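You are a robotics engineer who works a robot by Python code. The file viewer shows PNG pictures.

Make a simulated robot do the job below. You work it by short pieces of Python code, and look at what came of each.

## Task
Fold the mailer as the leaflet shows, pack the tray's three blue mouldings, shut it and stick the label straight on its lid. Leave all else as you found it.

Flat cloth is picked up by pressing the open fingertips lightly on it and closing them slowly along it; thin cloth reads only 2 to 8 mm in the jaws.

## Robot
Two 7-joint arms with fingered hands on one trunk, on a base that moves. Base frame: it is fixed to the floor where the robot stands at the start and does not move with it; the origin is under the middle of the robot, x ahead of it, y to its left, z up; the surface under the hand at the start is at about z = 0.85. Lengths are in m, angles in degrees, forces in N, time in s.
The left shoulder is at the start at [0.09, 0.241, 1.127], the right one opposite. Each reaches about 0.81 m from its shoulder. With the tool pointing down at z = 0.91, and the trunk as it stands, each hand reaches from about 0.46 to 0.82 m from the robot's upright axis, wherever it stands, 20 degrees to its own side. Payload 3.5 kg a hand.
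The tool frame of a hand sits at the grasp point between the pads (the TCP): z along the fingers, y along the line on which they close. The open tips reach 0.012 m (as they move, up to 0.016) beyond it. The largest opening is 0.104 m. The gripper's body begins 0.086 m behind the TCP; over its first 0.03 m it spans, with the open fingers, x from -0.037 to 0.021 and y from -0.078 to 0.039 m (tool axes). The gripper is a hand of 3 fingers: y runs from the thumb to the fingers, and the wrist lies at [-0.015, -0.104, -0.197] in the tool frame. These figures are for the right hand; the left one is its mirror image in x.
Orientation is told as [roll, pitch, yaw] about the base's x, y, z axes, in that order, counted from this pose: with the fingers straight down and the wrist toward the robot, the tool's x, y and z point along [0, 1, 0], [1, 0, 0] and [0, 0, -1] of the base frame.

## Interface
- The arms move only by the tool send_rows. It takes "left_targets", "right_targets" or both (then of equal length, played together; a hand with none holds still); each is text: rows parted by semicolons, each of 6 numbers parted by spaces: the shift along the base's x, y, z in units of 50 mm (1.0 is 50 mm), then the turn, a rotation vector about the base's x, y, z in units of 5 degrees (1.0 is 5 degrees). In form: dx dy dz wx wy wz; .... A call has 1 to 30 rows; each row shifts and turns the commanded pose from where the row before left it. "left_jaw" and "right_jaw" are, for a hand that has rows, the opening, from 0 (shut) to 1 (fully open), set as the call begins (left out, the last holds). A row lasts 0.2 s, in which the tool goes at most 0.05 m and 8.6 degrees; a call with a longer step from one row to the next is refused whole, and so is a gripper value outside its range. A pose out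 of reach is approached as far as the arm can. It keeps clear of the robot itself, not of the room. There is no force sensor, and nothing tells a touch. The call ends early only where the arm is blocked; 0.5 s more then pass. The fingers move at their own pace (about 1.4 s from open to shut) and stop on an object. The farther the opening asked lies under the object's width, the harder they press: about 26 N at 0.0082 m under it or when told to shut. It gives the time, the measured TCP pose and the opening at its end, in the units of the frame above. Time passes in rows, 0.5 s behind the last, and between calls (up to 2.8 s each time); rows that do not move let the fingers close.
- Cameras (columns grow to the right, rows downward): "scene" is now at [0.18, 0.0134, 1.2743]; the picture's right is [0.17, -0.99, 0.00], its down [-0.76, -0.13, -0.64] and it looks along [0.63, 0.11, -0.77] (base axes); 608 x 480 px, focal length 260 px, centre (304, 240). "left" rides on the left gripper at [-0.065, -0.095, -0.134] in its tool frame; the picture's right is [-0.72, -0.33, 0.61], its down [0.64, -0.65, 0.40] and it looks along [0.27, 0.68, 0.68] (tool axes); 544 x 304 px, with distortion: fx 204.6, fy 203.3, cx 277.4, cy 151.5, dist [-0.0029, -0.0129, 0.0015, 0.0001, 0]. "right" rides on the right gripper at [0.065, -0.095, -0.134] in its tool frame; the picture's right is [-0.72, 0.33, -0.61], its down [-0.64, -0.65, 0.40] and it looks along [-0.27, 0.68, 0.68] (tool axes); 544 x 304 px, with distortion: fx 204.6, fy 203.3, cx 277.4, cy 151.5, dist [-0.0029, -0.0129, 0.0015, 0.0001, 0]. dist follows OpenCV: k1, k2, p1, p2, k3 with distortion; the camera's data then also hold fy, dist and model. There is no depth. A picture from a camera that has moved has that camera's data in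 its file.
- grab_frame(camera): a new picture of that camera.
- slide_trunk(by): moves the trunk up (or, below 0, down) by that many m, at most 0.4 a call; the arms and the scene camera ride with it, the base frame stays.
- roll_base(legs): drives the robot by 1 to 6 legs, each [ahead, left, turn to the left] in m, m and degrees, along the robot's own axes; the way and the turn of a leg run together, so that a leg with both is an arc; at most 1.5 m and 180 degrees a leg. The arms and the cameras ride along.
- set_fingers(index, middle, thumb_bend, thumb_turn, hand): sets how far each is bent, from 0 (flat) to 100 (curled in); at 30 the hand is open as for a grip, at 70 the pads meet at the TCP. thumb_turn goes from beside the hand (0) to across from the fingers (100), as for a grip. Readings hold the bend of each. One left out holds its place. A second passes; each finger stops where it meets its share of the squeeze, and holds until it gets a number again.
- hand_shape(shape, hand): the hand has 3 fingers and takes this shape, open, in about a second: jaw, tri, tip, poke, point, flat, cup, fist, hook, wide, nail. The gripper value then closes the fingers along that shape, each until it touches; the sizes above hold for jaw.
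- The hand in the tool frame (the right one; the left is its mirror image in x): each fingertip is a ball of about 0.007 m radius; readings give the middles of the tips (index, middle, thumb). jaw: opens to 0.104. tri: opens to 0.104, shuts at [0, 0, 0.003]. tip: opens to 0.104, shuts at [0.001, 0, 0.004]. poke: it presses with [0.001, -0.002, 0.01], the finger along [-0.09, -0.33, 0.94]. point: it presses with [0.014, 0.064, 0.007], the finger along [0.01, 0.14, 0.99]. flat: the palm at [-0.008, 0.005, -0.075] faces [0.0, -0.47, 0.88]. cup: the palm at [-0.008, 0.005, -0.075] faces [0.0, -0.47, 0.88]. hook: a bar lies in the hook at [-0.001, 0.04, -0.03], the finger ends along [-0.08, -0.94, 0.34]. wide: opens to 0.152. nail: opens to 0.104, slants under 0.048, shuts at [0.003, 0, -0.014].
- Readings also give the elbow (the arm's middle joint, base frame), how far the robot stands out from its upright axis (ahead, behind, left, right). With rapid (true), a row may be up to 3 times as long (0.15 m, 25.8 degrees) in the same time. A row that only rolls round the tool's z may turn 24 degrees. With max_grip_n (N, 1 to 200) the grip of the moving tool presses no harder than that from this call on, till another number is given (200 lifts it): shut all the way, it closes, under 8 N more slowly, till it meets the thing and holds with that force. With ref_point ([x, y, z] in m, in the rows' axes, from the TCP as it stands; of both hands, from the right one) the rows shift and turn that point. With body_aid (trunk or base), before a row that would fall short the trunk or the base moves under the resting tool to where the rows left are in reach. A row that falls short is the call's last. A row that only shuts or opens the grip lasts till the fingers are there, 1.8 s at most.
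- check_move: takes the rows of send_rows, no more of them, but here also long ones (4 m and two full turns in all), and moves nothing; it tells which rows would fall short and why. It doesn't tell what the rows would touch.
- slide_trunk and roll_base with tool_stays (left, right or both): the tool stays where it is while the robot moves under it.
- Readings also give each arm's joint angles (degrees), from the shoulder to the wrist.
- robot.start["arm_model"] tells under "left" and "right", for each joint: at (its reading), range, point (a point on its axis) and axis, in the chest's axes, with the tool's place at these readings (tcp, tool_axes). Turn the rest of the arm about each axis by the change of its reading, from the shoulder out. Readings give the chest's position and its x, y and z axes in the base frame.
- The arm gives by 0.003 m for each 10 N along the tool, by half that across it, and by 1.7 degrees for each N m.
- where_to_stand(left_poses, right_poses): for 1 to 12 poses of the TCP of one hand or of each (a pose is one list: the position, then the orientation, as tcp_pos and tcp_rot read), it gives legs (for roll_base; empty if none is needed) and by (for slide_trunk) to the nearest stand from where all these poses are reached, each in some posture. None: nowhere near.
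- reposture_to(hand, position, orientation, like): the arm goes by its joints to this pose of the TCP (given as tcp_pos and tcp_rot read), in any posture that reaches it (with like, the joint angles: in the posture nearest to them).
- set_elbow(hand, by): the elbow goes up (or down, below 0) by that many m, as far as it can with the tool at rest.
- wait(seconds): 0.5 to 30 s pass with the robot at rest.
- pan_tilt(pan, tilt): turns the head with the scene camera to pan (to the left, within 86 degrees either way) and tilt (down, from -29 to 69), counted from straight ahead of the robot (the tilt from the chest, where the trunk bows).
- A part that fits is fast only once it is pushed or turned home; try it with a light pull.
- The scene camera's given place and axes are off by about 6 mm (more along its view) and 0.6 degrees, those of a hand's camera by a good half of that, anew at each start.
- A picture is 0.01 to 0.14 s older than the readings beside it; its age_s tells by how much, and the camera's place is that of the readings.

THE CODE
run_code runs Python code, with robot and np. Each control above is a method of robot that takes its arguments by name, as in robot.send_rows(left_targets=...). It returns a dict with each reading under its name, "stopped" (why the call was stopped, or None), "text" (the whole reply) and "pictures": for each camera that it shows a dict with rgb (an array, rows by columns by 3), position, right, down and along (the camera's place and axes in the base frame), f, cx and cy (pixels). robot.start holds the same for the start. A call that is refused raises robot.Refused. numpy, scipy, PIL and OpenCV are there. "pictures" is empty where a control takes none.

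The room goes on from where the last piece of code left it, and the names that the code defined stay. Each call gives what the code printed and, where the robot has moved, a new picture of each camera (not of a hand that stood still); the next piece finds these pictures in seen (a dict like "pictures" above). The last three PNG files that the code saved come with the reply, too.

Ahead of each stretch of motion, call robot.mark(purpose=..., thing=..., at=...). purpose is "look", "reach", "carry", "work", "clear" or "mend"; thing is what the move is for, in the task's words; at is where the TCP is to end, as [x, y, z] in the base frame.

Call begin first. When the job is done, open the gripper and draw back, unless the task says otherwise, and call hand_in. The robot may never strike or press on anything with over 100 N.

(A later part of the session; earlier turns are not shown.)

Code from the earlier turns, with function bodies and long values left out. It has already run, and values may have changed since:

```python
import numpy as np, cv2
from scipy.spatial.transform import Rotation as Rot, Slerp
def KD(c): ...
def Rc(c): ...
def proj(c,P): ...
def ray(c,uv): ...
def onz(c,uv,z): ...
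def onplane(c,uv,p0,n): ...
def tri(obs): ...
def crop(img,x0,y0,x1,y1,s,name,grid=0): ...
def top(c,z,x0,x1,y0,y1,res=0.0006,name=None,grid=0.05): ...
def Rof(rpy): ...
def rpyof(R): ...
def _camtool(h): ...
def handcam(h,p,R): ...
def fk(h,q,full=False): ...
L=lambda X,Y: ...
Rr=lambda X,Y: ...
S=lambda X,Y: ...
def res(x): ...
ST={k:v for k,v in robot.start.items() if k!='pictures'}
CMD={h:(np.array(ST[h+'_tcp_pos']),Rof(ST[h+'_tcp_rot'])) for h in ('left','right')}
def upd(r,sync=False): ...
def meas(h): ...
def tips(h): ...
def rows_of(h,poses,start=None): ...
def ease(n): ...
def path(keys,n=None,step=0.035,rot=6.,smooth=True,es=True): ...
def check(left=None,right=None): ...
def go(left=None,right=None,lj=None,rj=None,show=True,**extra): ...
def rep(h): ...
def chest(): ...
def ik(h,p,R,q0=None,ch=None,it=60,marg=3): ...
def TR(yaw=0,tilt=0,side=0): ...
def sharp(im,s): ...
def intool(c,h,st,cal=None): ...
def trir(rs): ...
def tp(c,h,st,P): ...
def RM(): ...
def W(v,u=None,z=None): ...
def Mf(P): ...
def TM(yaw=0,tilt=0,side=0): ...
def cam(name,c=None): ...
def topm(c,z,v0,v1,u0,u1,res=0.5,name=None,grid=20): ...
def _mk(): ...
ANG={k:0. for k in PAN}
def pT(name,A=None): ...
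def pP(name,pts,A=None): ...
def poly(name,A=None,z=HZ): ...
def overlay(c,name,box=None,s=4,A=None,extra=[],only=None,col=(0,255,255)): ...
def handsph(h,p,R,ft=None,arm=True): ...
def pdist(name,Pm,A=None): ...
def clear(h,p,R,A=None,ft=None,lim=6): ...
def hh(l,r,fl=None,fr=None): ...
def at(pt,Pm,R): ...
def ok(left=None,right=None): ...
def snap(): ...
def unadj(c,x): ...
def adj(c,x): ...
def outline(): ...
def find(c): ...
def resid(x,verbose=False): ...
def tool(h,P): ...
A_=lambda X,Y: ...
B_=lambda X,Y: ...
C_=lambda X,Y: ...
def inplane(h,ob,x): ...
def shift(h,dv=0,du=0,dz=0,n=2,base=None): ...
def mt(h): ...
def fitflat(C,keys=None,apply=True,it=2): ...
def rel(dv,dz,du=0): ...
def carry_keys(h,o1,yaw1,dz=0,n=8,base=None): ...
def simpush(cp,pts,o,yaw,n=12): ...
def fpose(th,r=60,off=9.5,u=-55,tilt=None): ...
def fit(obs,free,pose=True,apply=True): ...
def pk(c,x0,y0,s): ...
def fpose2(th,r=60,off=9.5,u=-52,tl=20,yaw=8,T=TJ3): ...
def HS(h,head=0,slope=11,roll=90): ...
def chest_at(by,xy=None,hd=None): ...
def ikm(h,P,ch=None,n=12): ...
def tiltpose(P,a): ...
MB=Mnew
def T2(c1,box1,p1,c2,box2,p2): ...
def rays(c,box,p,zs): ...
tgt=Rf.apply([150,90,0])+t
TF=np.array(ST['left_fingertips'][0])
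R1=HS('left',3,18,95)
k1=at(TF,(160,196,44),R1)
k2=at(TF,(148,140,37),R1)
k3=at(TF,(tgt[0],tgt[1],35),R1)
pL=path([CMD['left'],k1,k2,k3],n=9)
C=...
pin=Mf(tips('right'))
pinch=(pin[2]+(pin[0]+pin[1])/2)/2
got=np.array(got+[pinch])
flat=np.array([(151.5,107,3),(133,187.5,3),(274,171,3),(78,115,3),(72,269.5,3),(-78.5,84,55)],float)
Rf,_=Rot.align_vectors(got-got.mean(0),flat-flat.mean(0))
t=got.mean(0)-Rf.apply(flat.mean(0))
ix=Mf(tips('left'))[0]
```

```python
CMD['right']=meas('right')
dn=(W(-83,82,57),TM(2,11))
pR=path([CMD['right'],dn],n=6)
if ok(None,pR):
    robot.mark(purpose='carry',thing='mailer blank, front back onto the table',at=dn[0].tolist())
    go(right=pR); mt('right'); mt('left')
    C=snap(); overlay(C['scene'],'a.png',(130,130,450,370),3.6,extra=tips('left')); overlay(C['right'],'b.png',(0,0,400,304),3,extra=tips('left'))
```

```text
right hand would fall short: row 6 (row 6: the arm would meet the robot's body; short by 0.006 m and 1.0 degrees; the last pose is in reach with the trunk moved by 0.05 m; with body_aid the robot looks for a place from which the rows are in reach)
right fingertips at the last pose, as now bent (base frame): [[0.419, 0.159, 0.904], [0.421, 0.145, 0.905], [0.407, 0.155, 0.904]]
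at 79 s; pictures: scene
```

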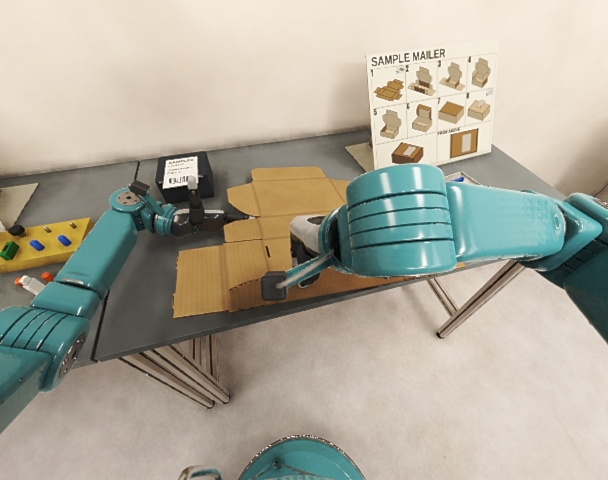

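```python
dn=(W(-82,82,57),TM(2,3))
pR=path([CMD['right'],dn],n=6)
TM_=np.array([-0.011,0.1066,-0.0187])
RH=HS('right',-3,22,0); hov=at(TM_,(-5,-35,75),RH)
up=(W(-75,70,105),TM(5,0))
p2=path([dn,up,(W(-40,-40,120),TM(45,4)),hov],rot=6.4)
print(len(p2),check(None,pR+p2))
if ok(None,pR):
    robot.mark(purpose='carry',thing='mailer blank, front back onto the table',at=dn[0].tolist())
    go(right=pR); mt('right'); mt('left')
    C=snap(); overlay(C['scene'],'a.png',(130,130,450,370),3.6,extra=tips('left')); overlay(C['right'],'b.png',(0,0,400,304),3,extra=tips('left'))
```

```text
15 every row is in reach
right fingertips at the last pose, as now bent (base frame): [[0.473, -0.058, 0.883], [0.487, -0.058, 0.884], [0.476, -0.07, 0.883]]
right t 80.3 pos [0.4158 0.1553 0.908 ] rpy [0.2, -3.5, 2.1] err mm [0.8 1.3 0.7] deg [ 0.2 -0.5  0.1] gap 0.0 bend [70.0, 71.0, 69.0, 100.0] q [80.5, 16.1, -89.9, 135.1, 32.1, -103.7, 92.2]
right tips [[-77.5, 87.2, 54.1], [-75.5, 73.7, 55.4], [-89.0, 83.6, 55.8]] [[0.0037, 0.0036, 0.0038], [-0.0098, 0.0052, 0.0026], [0.0006, -0.0079, 0.0014]]
left tips [[146.3, 99.3, 32.5], [147.4, 94.8, 7.6], [141.3, 213.0, 172.3]] [[-0.0113, 0.0947, -0.0223], [0.0108, 0.1066, -0.0187], [-0.1078, -0.0427, -0.0879]]
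at 80 s; pictures: scene, right, a.png, b.png
```

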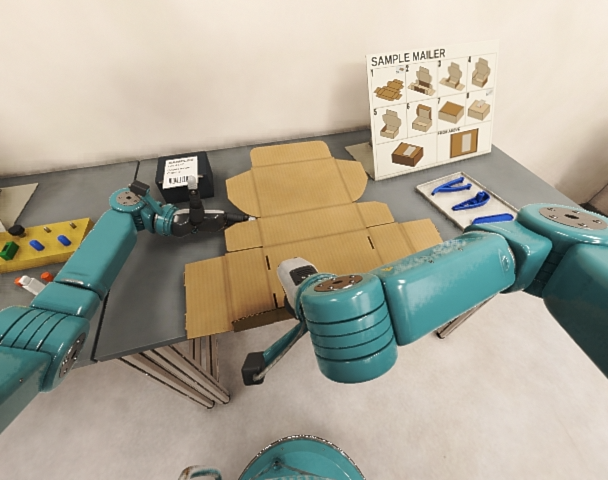

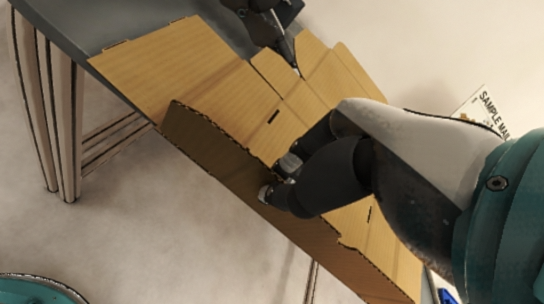

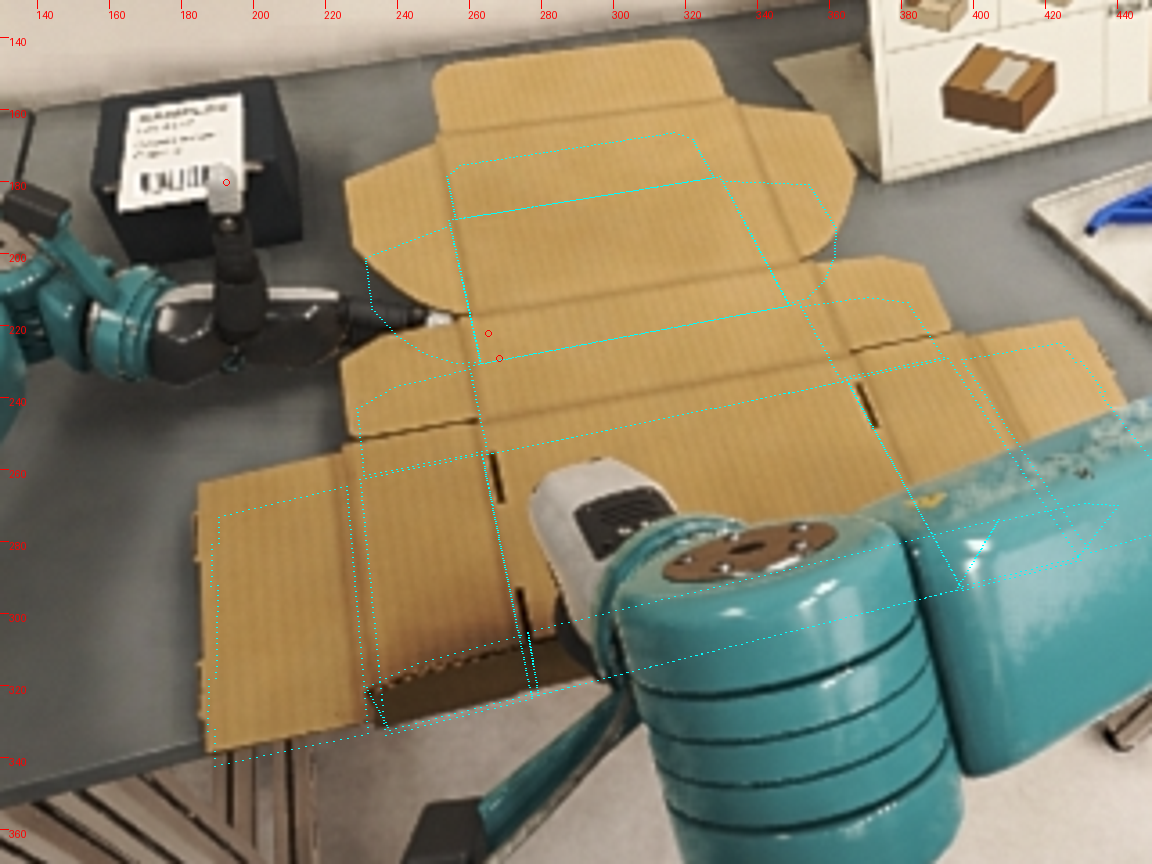

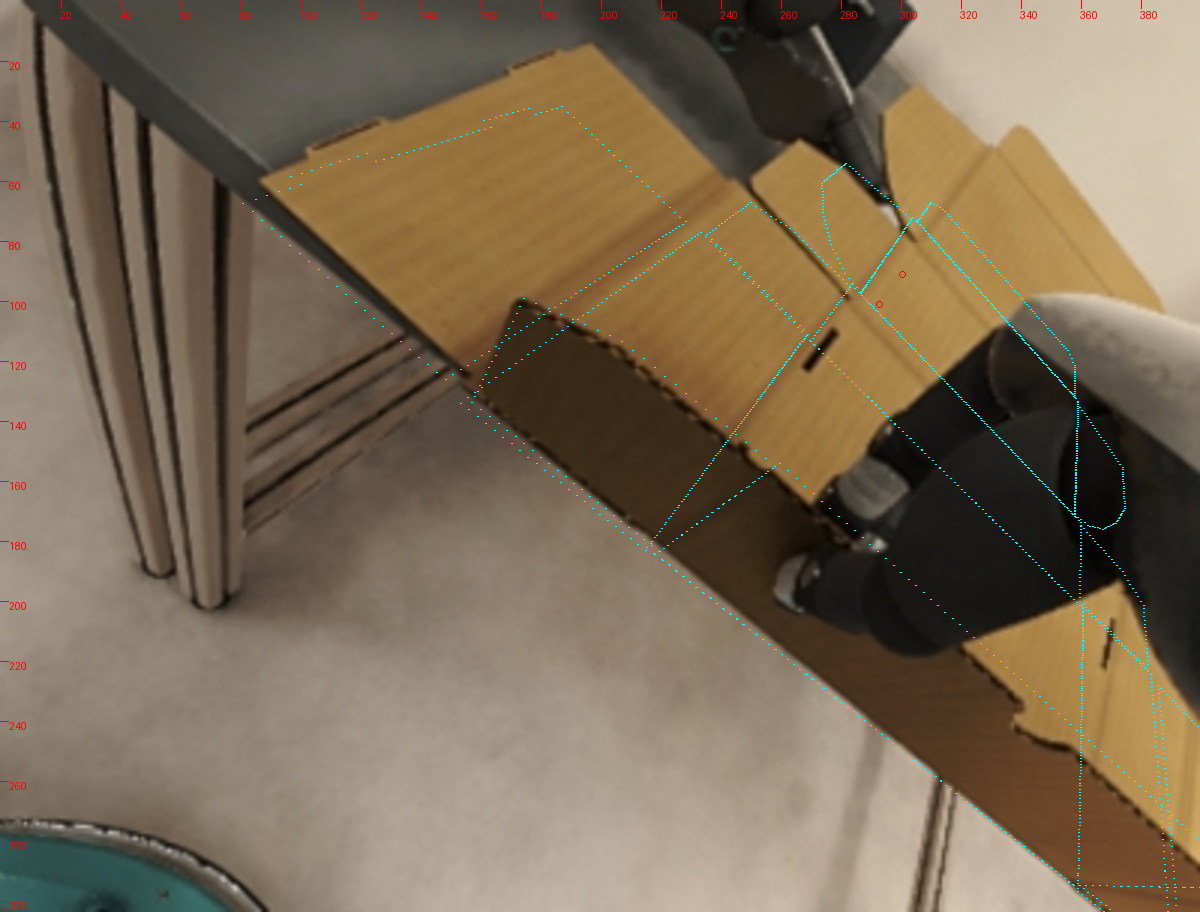

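```python
mid=(W(-45,-30,112),TM(40,4))
pa=[CMD['right']]+path([CMD['right'],(W(-84,80,92),TM(3,2)),mid],rot=6.4)
robot.mark(purpose='clear',thing='mailer front wall',at=mid[0].tolist())
go(right=pa,rj=0.3,max_grip_n=200)
robot.mark(purpose='reach',thing='mailer base',at=at(TM_,(-5,-30,10),RH)[0].tolist())
upd(robot.hand_shape(shape='flat',hand='right'))
hov=at(TM_,(-2,-32,36),RH)
pb=path([CMD['right'],at(TM_,(0,-28,80),HS('right',-10,22,0)),hov],rot=6.4)
if ok(None,pb):
    go(right=pb); mt('right'); print(ST['right_elbow'],ST['right_bend'])
    C=snap(); overlay(C['scene'],'a.png',(130,130,490,370),3.3,extra=tips('right')); overlay(C['left'],'b.png',(144,0,544,304),3,extra=tips('right'))
```

```text
right t 83.4 pos [0.4539 0.042  0.9616] rpy [0.1, -4.2, 40.2] err mm [ 1.9  0.  -0.7] deg [ 0.2 -0.1  0.2] gap 0.0288 bend [58.0, 58.0, 59.0, 100.0] q [87.5, 51.4, -78.2, 129.8, 68.8, -58.7, 26.2]
right t 86.6 pos [ 0.4786 -0.0585  0.8472] rpy [0.2, -11.4, 87.2] err mm [-0.1  1.9 -0.4] deg [0.4 0.2 0.2] gap 0.0 bend [0.0, 0.0, 70.0, 0.0] q [71.7, 47.7, -73.8, 82.9, 120.3, -69.5, -80.6]
right tips [[-25.3, -40.9, 39.6], [-1.8, -31.0, 36.4], [-56.7, -82.7, 53.9]] [[0.0114, 0.0958, -0.0242], [-0.0117, 0.106, -0.019], [0.0408, 0.0562, -0.0467]]
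[0.2201, -0.265, 1.0622] [0.0, 0.0, 70.0, 0.0]
at 87 s; pictures: scene, right, a.png, b.png
```

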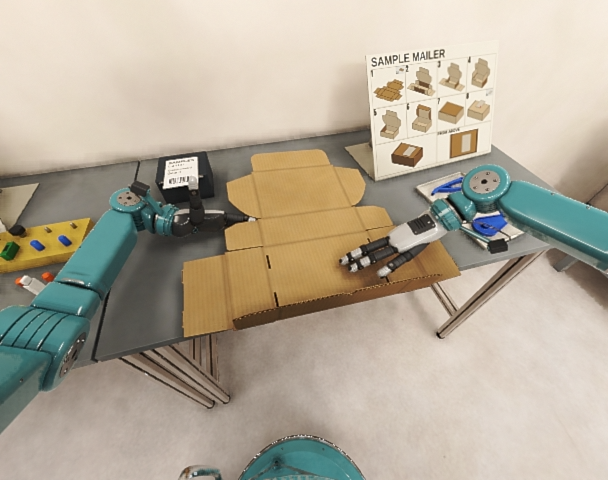

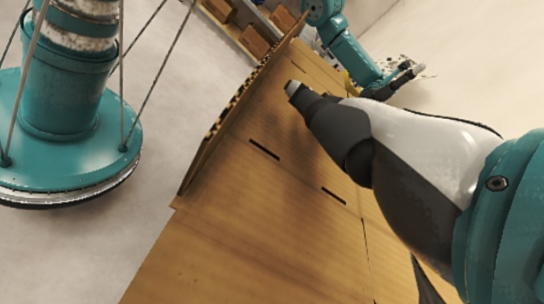

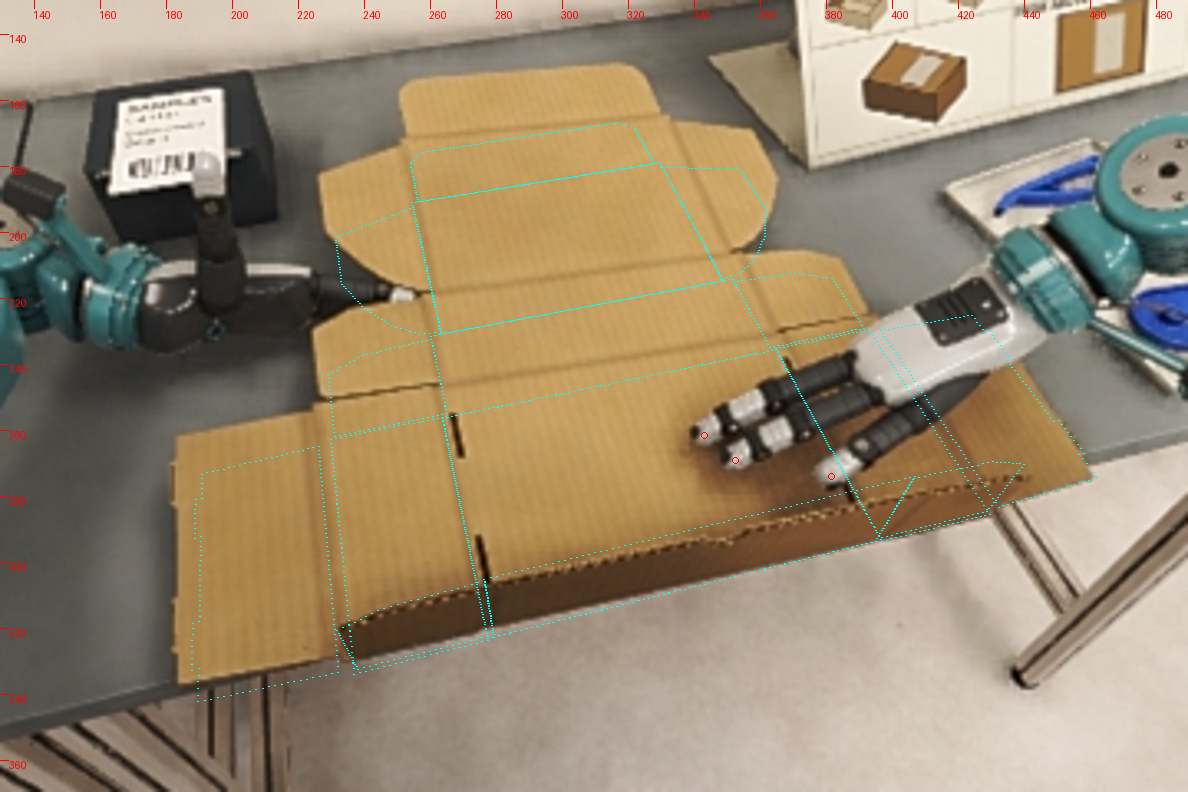

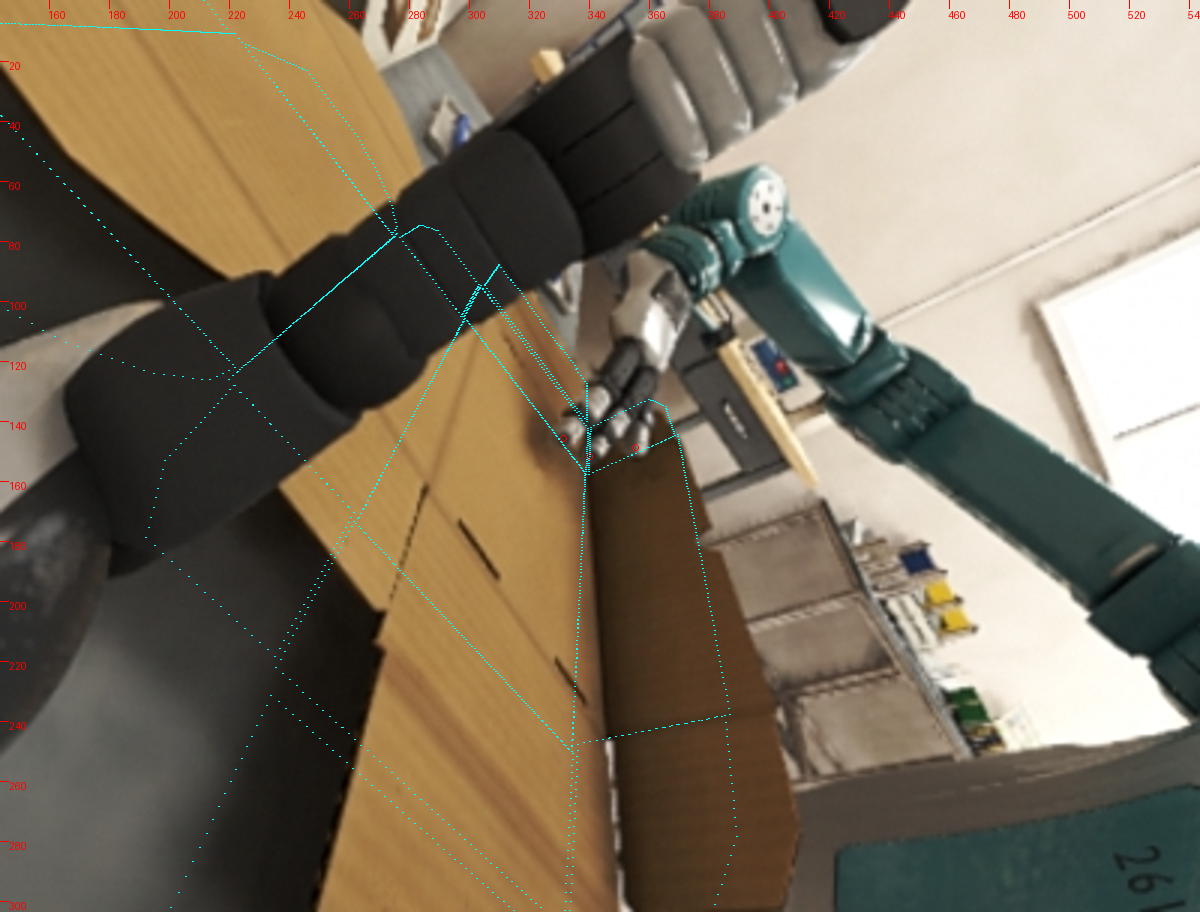

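```python
CMD['right']=meas('right')
pr_=at(TM_,(0,-30,-2),RH)
pb=path([CMD['right'],pr_],n=6)
robot.mark(purpose='work',thing='mailer base, hold down',at=pr_[0].tolist())
go(right=pb); mt('right'); mt('left'); rep('left')
ANG['B']=30
C=snap(); overlay(C['scene'],'a.png',(130,100,490,370),3.3,extra=tips('right')); overlay(C['left'],'b.png',(144,0,544,304),3,extra=tips('right'));overlay(C['right'],'c.png',(100,0,500,304),3,extra=tips('left'))
```

```text
right t 88.2 pos [ 0.4819 -0.0595  0.8157] rpy [-0.7, -13.0, 87.1] err mm [ 1.2 -1.1  6.1] deg [ 2.  -0.8 -0. ] gap 0.0 bend [0.0, 0.0, 70.0, 0.0] q [68.7, 46.1, -74.5, 78.6, 121.9, -67.3, -86.5]
right tips [[-23.3, -41.8, 12.2], [-0.4, -30.1, 15.1], [-54.2, -85.1, 23.1]] [[0.0124, 0.0974, -0.0257], [-0.0099, 0.1106, -0.0254], [0.0408, 0.0562, -0.0467]]
left tips [[144.6, 100.7, 31.3], [146.8, 95.7, 8.2], [141.4, 212.2, 173.3]] [[-0.0092, 0.0942, -0.0214], [0.0108, 0.1066, -0.0187], [-0.1081, -0.0417, -0.0876]]
left t 88.2 pos [0.5751 0.2409 0.9003] rpy [-84.4, 18.2, -58.1] err mm [-1.  -1.5 -0.2] deg [0.2 0.5 0.3] gap 0.1659 bend [1.0, 0.0, 11.0, 0.0] q [49.0, 22.0, -19.5, 55.8, 103.7, -96.0, 10.8]
at 88 s; pictures: scene, right, a.png, b.png, c.png
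```

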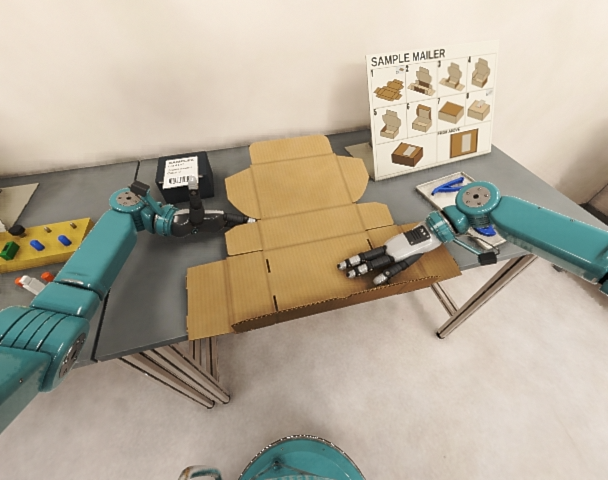

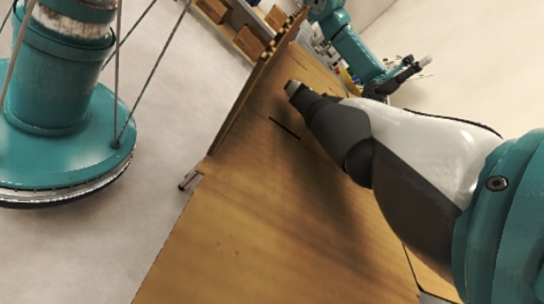

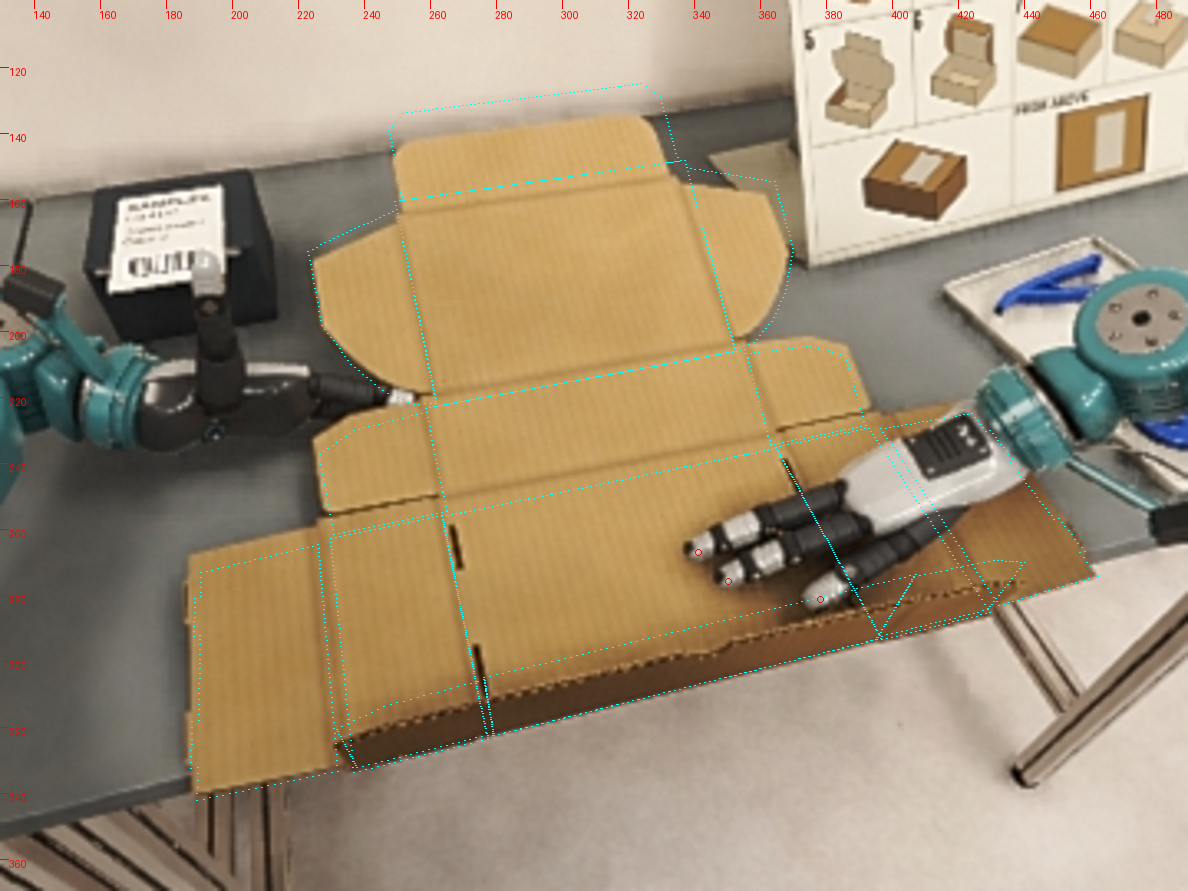

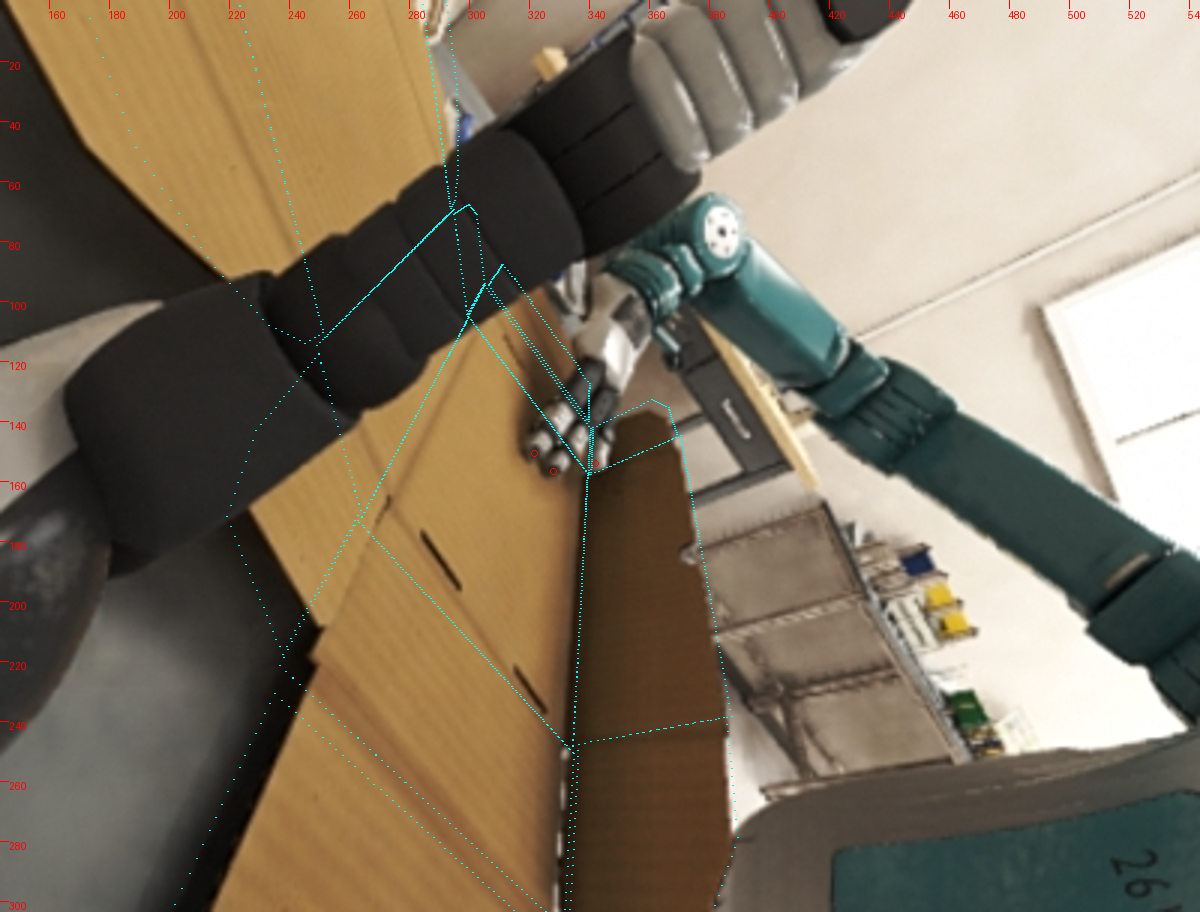

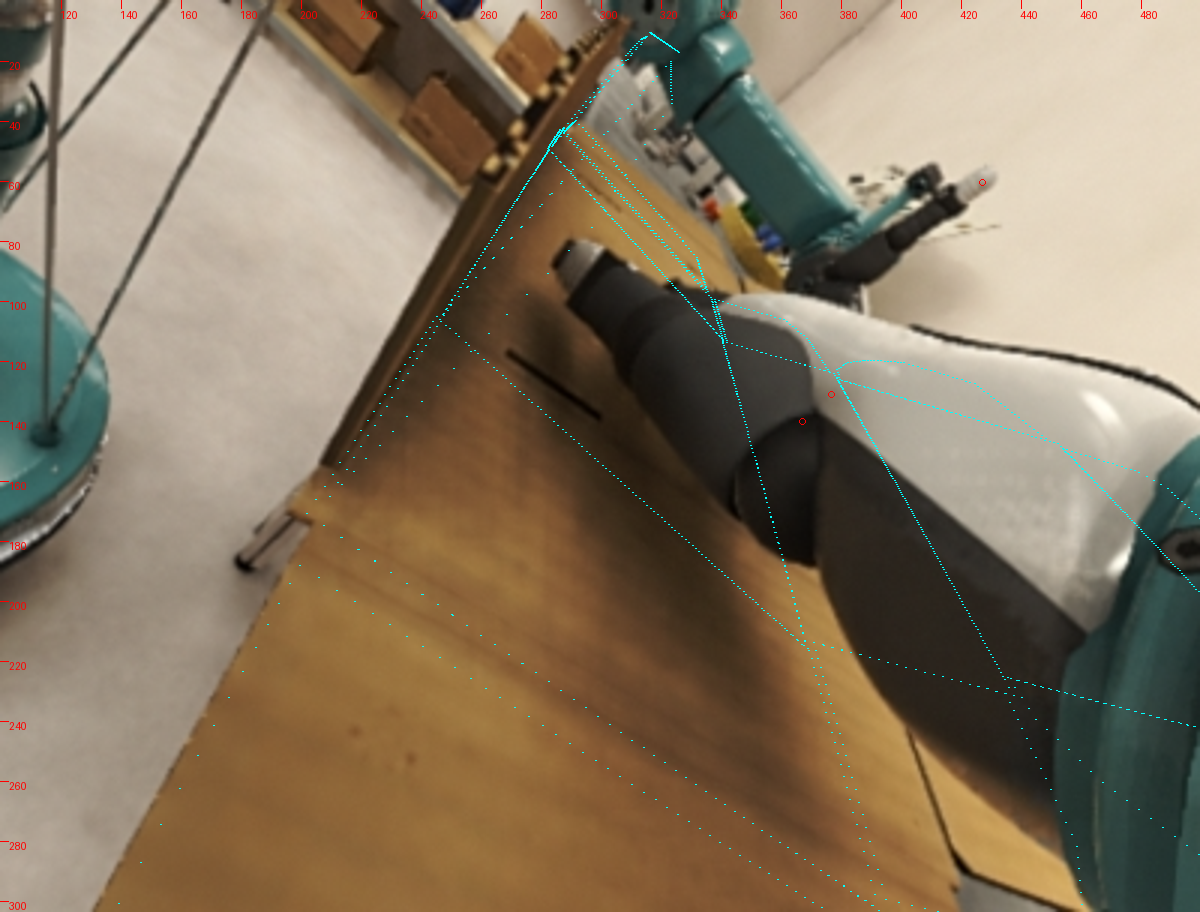

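```python
RH=HS('right',-20,31,0)
k1=at(TM_,(8,-27,36),HS('right',-8,25,0)); k2=at(TM_,(36,-12,38),RH); k3=at(TM_,(36,-12,-13),RH)
FLAT=[[0.0114,0.0958,-0.0242],[-0.0117,0.106,-0.019],[0.0408,0.0562,-0.0467]]
kk=at(TM_,(36,-12,4),HS('right',-20,26,0))
for th in (100,120,130): print(th,clear('right',*kk,dict(ANG,B=th),FLAT,lim=8))
pb=path([CMD['right'],k1,k2],n=5)+path([k2,k3],n=5)
if ok(None,pb):
    robot.mark(purpose='mend',thing='mailer base, hold down nearer the back crease',at=k3[0].tolist())
    go(right=pb); mt('right'); mt('left'); rep('left')
    C=snap(); overlay(C['scene'],'a.png',(130,100,490,370),3.3,extra=tips('right')); overlay(C['left'],'b.png',(144,0,544,304),3,extra=tips('right'))
```

```text
100 {'base': ('middletip', -5.8), 'table': ('middletip', -2.8)}
120 {'base': ('middletip', -5.8), 'wR': ('wrist', -0.1), 'table': ('middletip', -2.8)}
130 {'base': ('middletip', -5.8), 'B': ('palm', 5.9), 'lid': ('palm', 2.6), 'wR': ('wrist', -20.1), 'table': ('middletip', -2.8)}
right t 91.0 pos [ 0.4892 -0.0346  0.8223] rpy [-0.7, -4.5, 69.4] err mm [2.8 1.1 7.4] deg [ 2.1 -1.5 -0.6] gap 0.0 bend [0.0, 0.0, 70.0, 0.0] q [72.9, 49.6, -80.7, 95.2, 104.0, -50.3, -53.0]
right tips [[15.3, -12.0, 6.9], [40.0, -8.1, 7.2], [-28.1, -43.0, 22.5]] [[0.0113, 0.0991, -0.0273], [-0.0104, 0.1114, -0.0264], [0.0408, 0.0562, -0.0467]]
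left tips [[144.6, 101.9, 28.4], [146.6, 96.0, 7.0], [141.2, 212.5, 173.3]] [[-0.0073, 0.0941, -0.0219], [0.0108, 0.1066, -0.0187], [-0.1082, -0.0429, -0.0876]]
left t 91.0 pos [0.575  0.241  0.8998] rpy [-84.4, 18.6, -58.1] err mm [-1.1 -1.4 -0.7] deg [0.6 0.7 0.3] gap 0.1673 bend [1.0, 0.0, 10.0, 0.0] q [49.0, 22.0, -19.6, 55.7, 103.6, -96.0, 11.0]
at 91 s; pictures: scene, right, a.png, b.png
```

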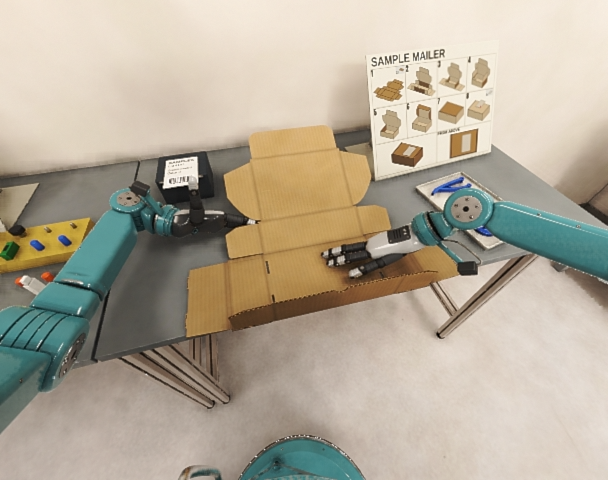

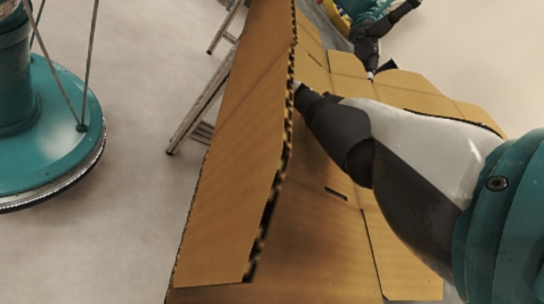

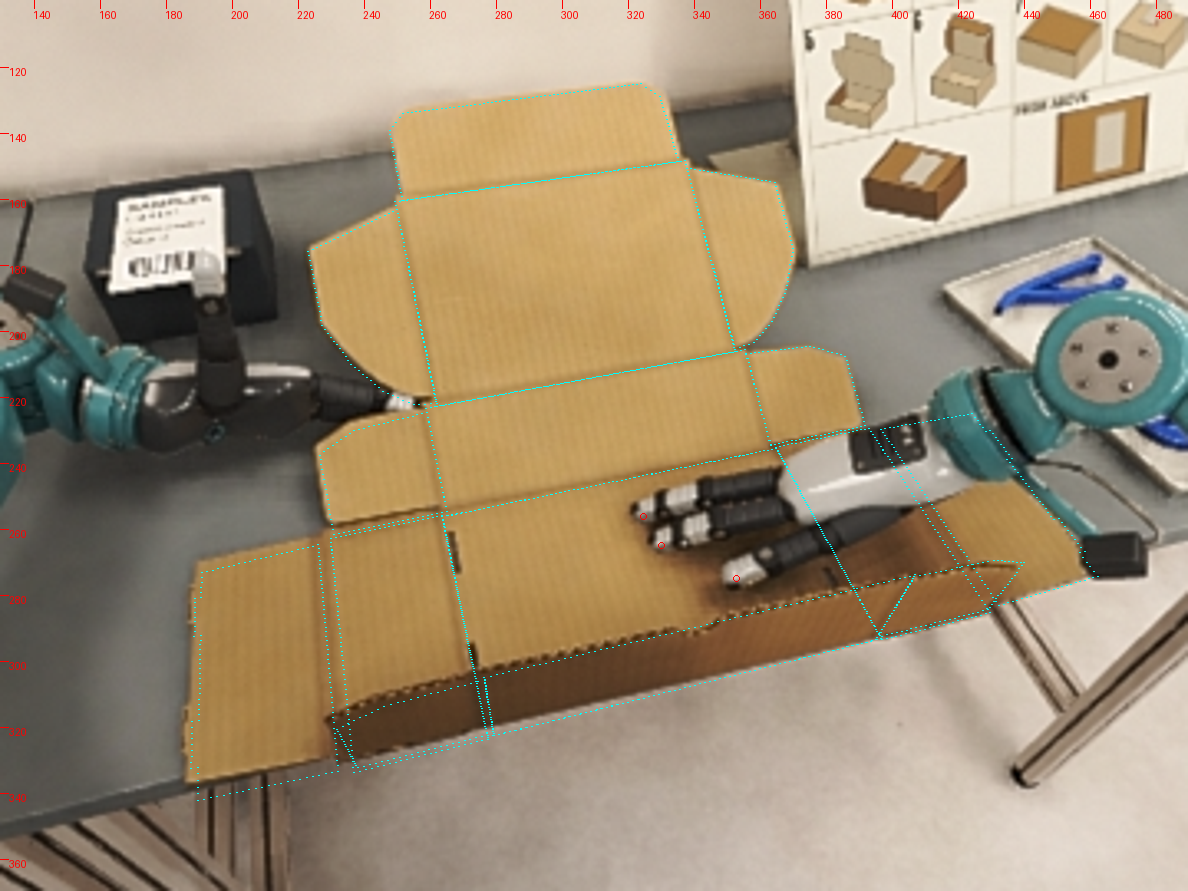

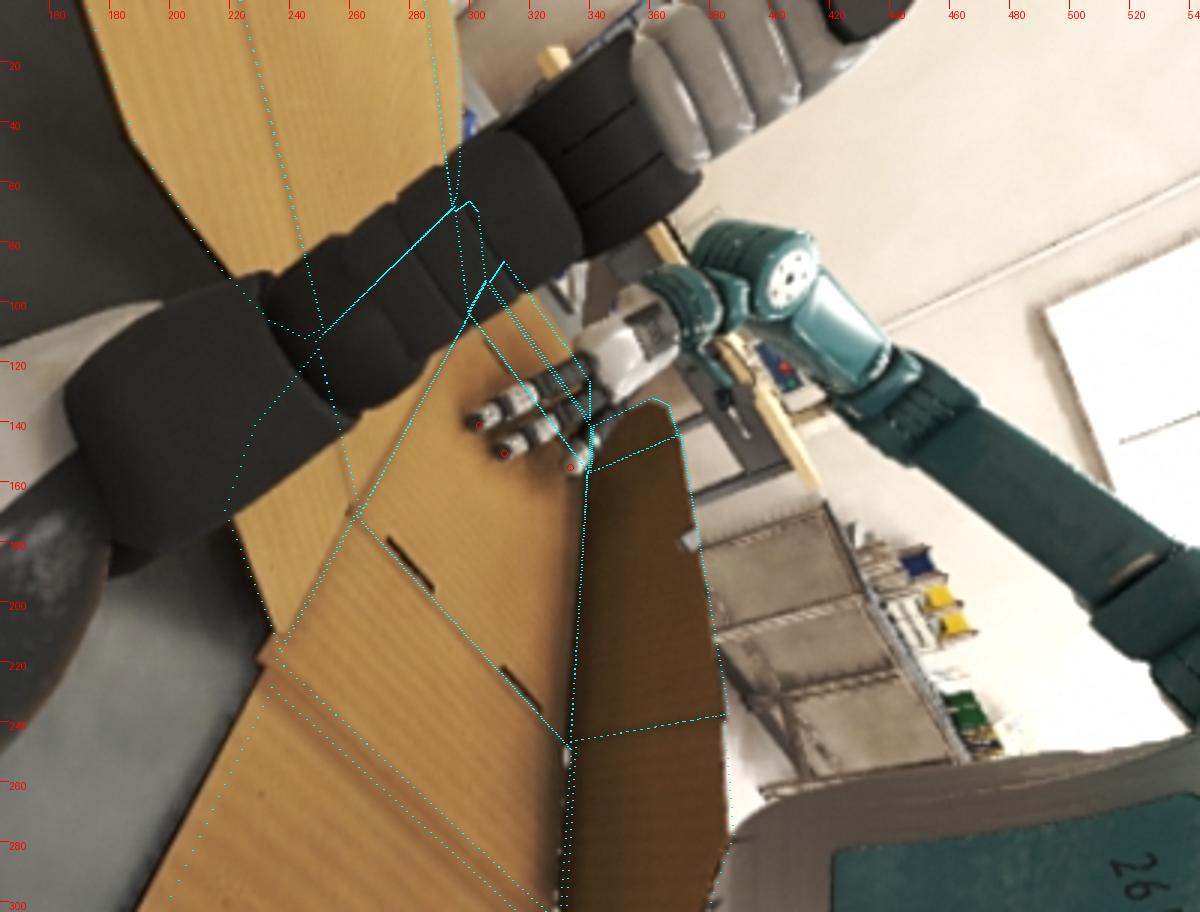

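```python
s_=pk(C['scene'],130,100,3.3); l=pk(C['left'],144,0,3)
fit([s_('iL',(-72,269.5,3),186,782),s_('iL',(72,269.5,3),192,563),s_('base',(40.7,112,3),455,552),l('base',(40.7,112,3),411,564),l('base',(-40.7,112,3),521,689),s_('iR',(-72,-269.5,3),1097,571),s_('wL',(274,171,3),309,247),s_('wR',(274,-171,3),778,184),s_('eBL',(133,187.5,3),316,447)],['B','lid'])
print(MB)
TI=np.array([-0.0102,0.0933,-0.0194]); TMl=np.array([0.0108,0.1066,-0.0187])
def bpose(th,lead=0,u=96,head=6):
    R_=HS('left',head,np.interp(th,[30,90],[18,15]),95); t=np.radians(th)
    e=np.array([np.cos(t),0,np.sin(t)]); n=np.array([np.sin(t),0,-np.cos(t)])
    d=(R_@(TMl-TI))@RM()*1000
    r=np.interp(th,[30,70,100,130],[72,75,84,87])
    off=9+max(0,-(d@n))-lead
    return at(TI,np.array([77,u,1.5])+e*r+n*off,R_)
for th in (30,50,70,90,110,130):
    P=bpose(th); print(th,np.round(Mf(P[0]+P[1]@TI)),np.round(Mf(P[0]+P[1]@TMl)),clear('left',*P,dict(ANG,B=th),lim=5),np.round(Mf(ik('left',*P)[3][[3,5]])).tolist())
print(Mf(CMD['left'][0]+CMD['left'][1]@TI))
seq=[bpose(t,lead=np.interp(t,[30,100],[2,4])) for t in (36,44,52,60,68,76,84,92,99,105)]
if ok(seq):
    robot.mark(purpose='work',thing='mailer back wall',at=seq[-1][0].tolist())
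    go(seq); mt('left'); mt('right'); ANG['B']=105; print(ST['left_elbow'])
    C=snap(); overlay(C['scene'],'a.png',(130,20,490,370),3); overlay(C['left'],'b.png',(144,0,544,304),3);overlay(C['right'],'c.png',(100,0,500,304),3)
```

```text
shift [3.6 3.3] dyaw -1.03 {'B': np.float64(42.9), 'lid': np.float64(-20.1)} res [ 0.4  1.2  1.6 -0.5 -0.1  0.1 -0.2 -0.3  0.3 -0.1 -1.2  2.2  0.   0.1 -0.3 -0.3 -0.7 -0.4]
{'o': array([0.5006, 0.0753, 0.8503]), 'yaw': np.float64(-1.028476632003981)}
30 [144.  96.  30.] [148.  91.   6.] {'B': ('index', 2.9), 'lid': ('index', 0.4), 'wL': ('index', -8.7), 'table': ('middletip', -1.3)} [[-61.0, 397.0, 136.0], [210.0, 349.0, 83.0]]
50 [131.  96.  52.] [135.  91.  28.] {'B': ('indextip', 4.1), 'lid': ('index', 2.1), 'wL': ('index', -5.3)} [[-75.0, 414.0, 121.0], [197.0, 350.0, 101.0]]
70 [111.  96.  69.] [115.  90.  45.] {'B': ('indextip', 3.7), 'lid': ('indextip', 3.3), 'wL': ('index', 1.4)} [[-91.0, 428.0, 105.0], [177.0, 351.0, 114.0]]
90 [86. 96. 83.] [90. 90. 59.] {'B': ('indextip', 3.8), 'lid': ('indextip', 0.8), 'wL': ('index', 2.6)} [[-111.0, 442.0, 91.0], [152.0, 352.0, 123.0]]
110 [60. 96. 86.] [65. 90. 62.] {'B': ('middletip', 0.5), 'lid': ('indextip', 2.5)} [[-129.0, 455.0, 80.0], [127.0, 352.0, 126.0]]
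130 [37. 96. 82.] [41. 90. 58.] {'B': ('middletip', 0.5), 'lid': ('middletip', 3.6)} [[-147.0, 465.0, 70.0], [104.0, 352.0, 122.0]]
[137.8472 100.3549  33.4235]
left t 93.6 pos [0.5048 0.2458 0.9487] rpy [-85.7, 15.5, -62.3] err mm [-0.4  1.3  0.1] deg [0.3 0.  0.5] gap 0.1663 bend [0.0, 0.0, 10.0, 0.0] q [37.5, 27.0, -16.3, 83.8, 110.0, -93.2, 24.1]
left tips [[66.5, 99.3, 83.9], [69.6, 92.6, 60.4], [65.5, 218.0, 220.2]] [[-0.0093, 0.0943, -0.0238], [0.0112, 0.1077, -0.0218], [-0.1082, -0.0429, -0.0876]]
right tips [[10.4, -17.7, 8.6], [36.2, -14.6, 6.1], [-30.5, -46.5, 27.4]] [[0.012, 0.0949, -0.0236], [-0.0113, 0.106, -0.0197], [0.0408, 0.0562, -0.0467]]
[0.3824, 0.5358, 0.9308]
at 94 s; pictures: scene, right, left, a.png, b.png, c.png
```

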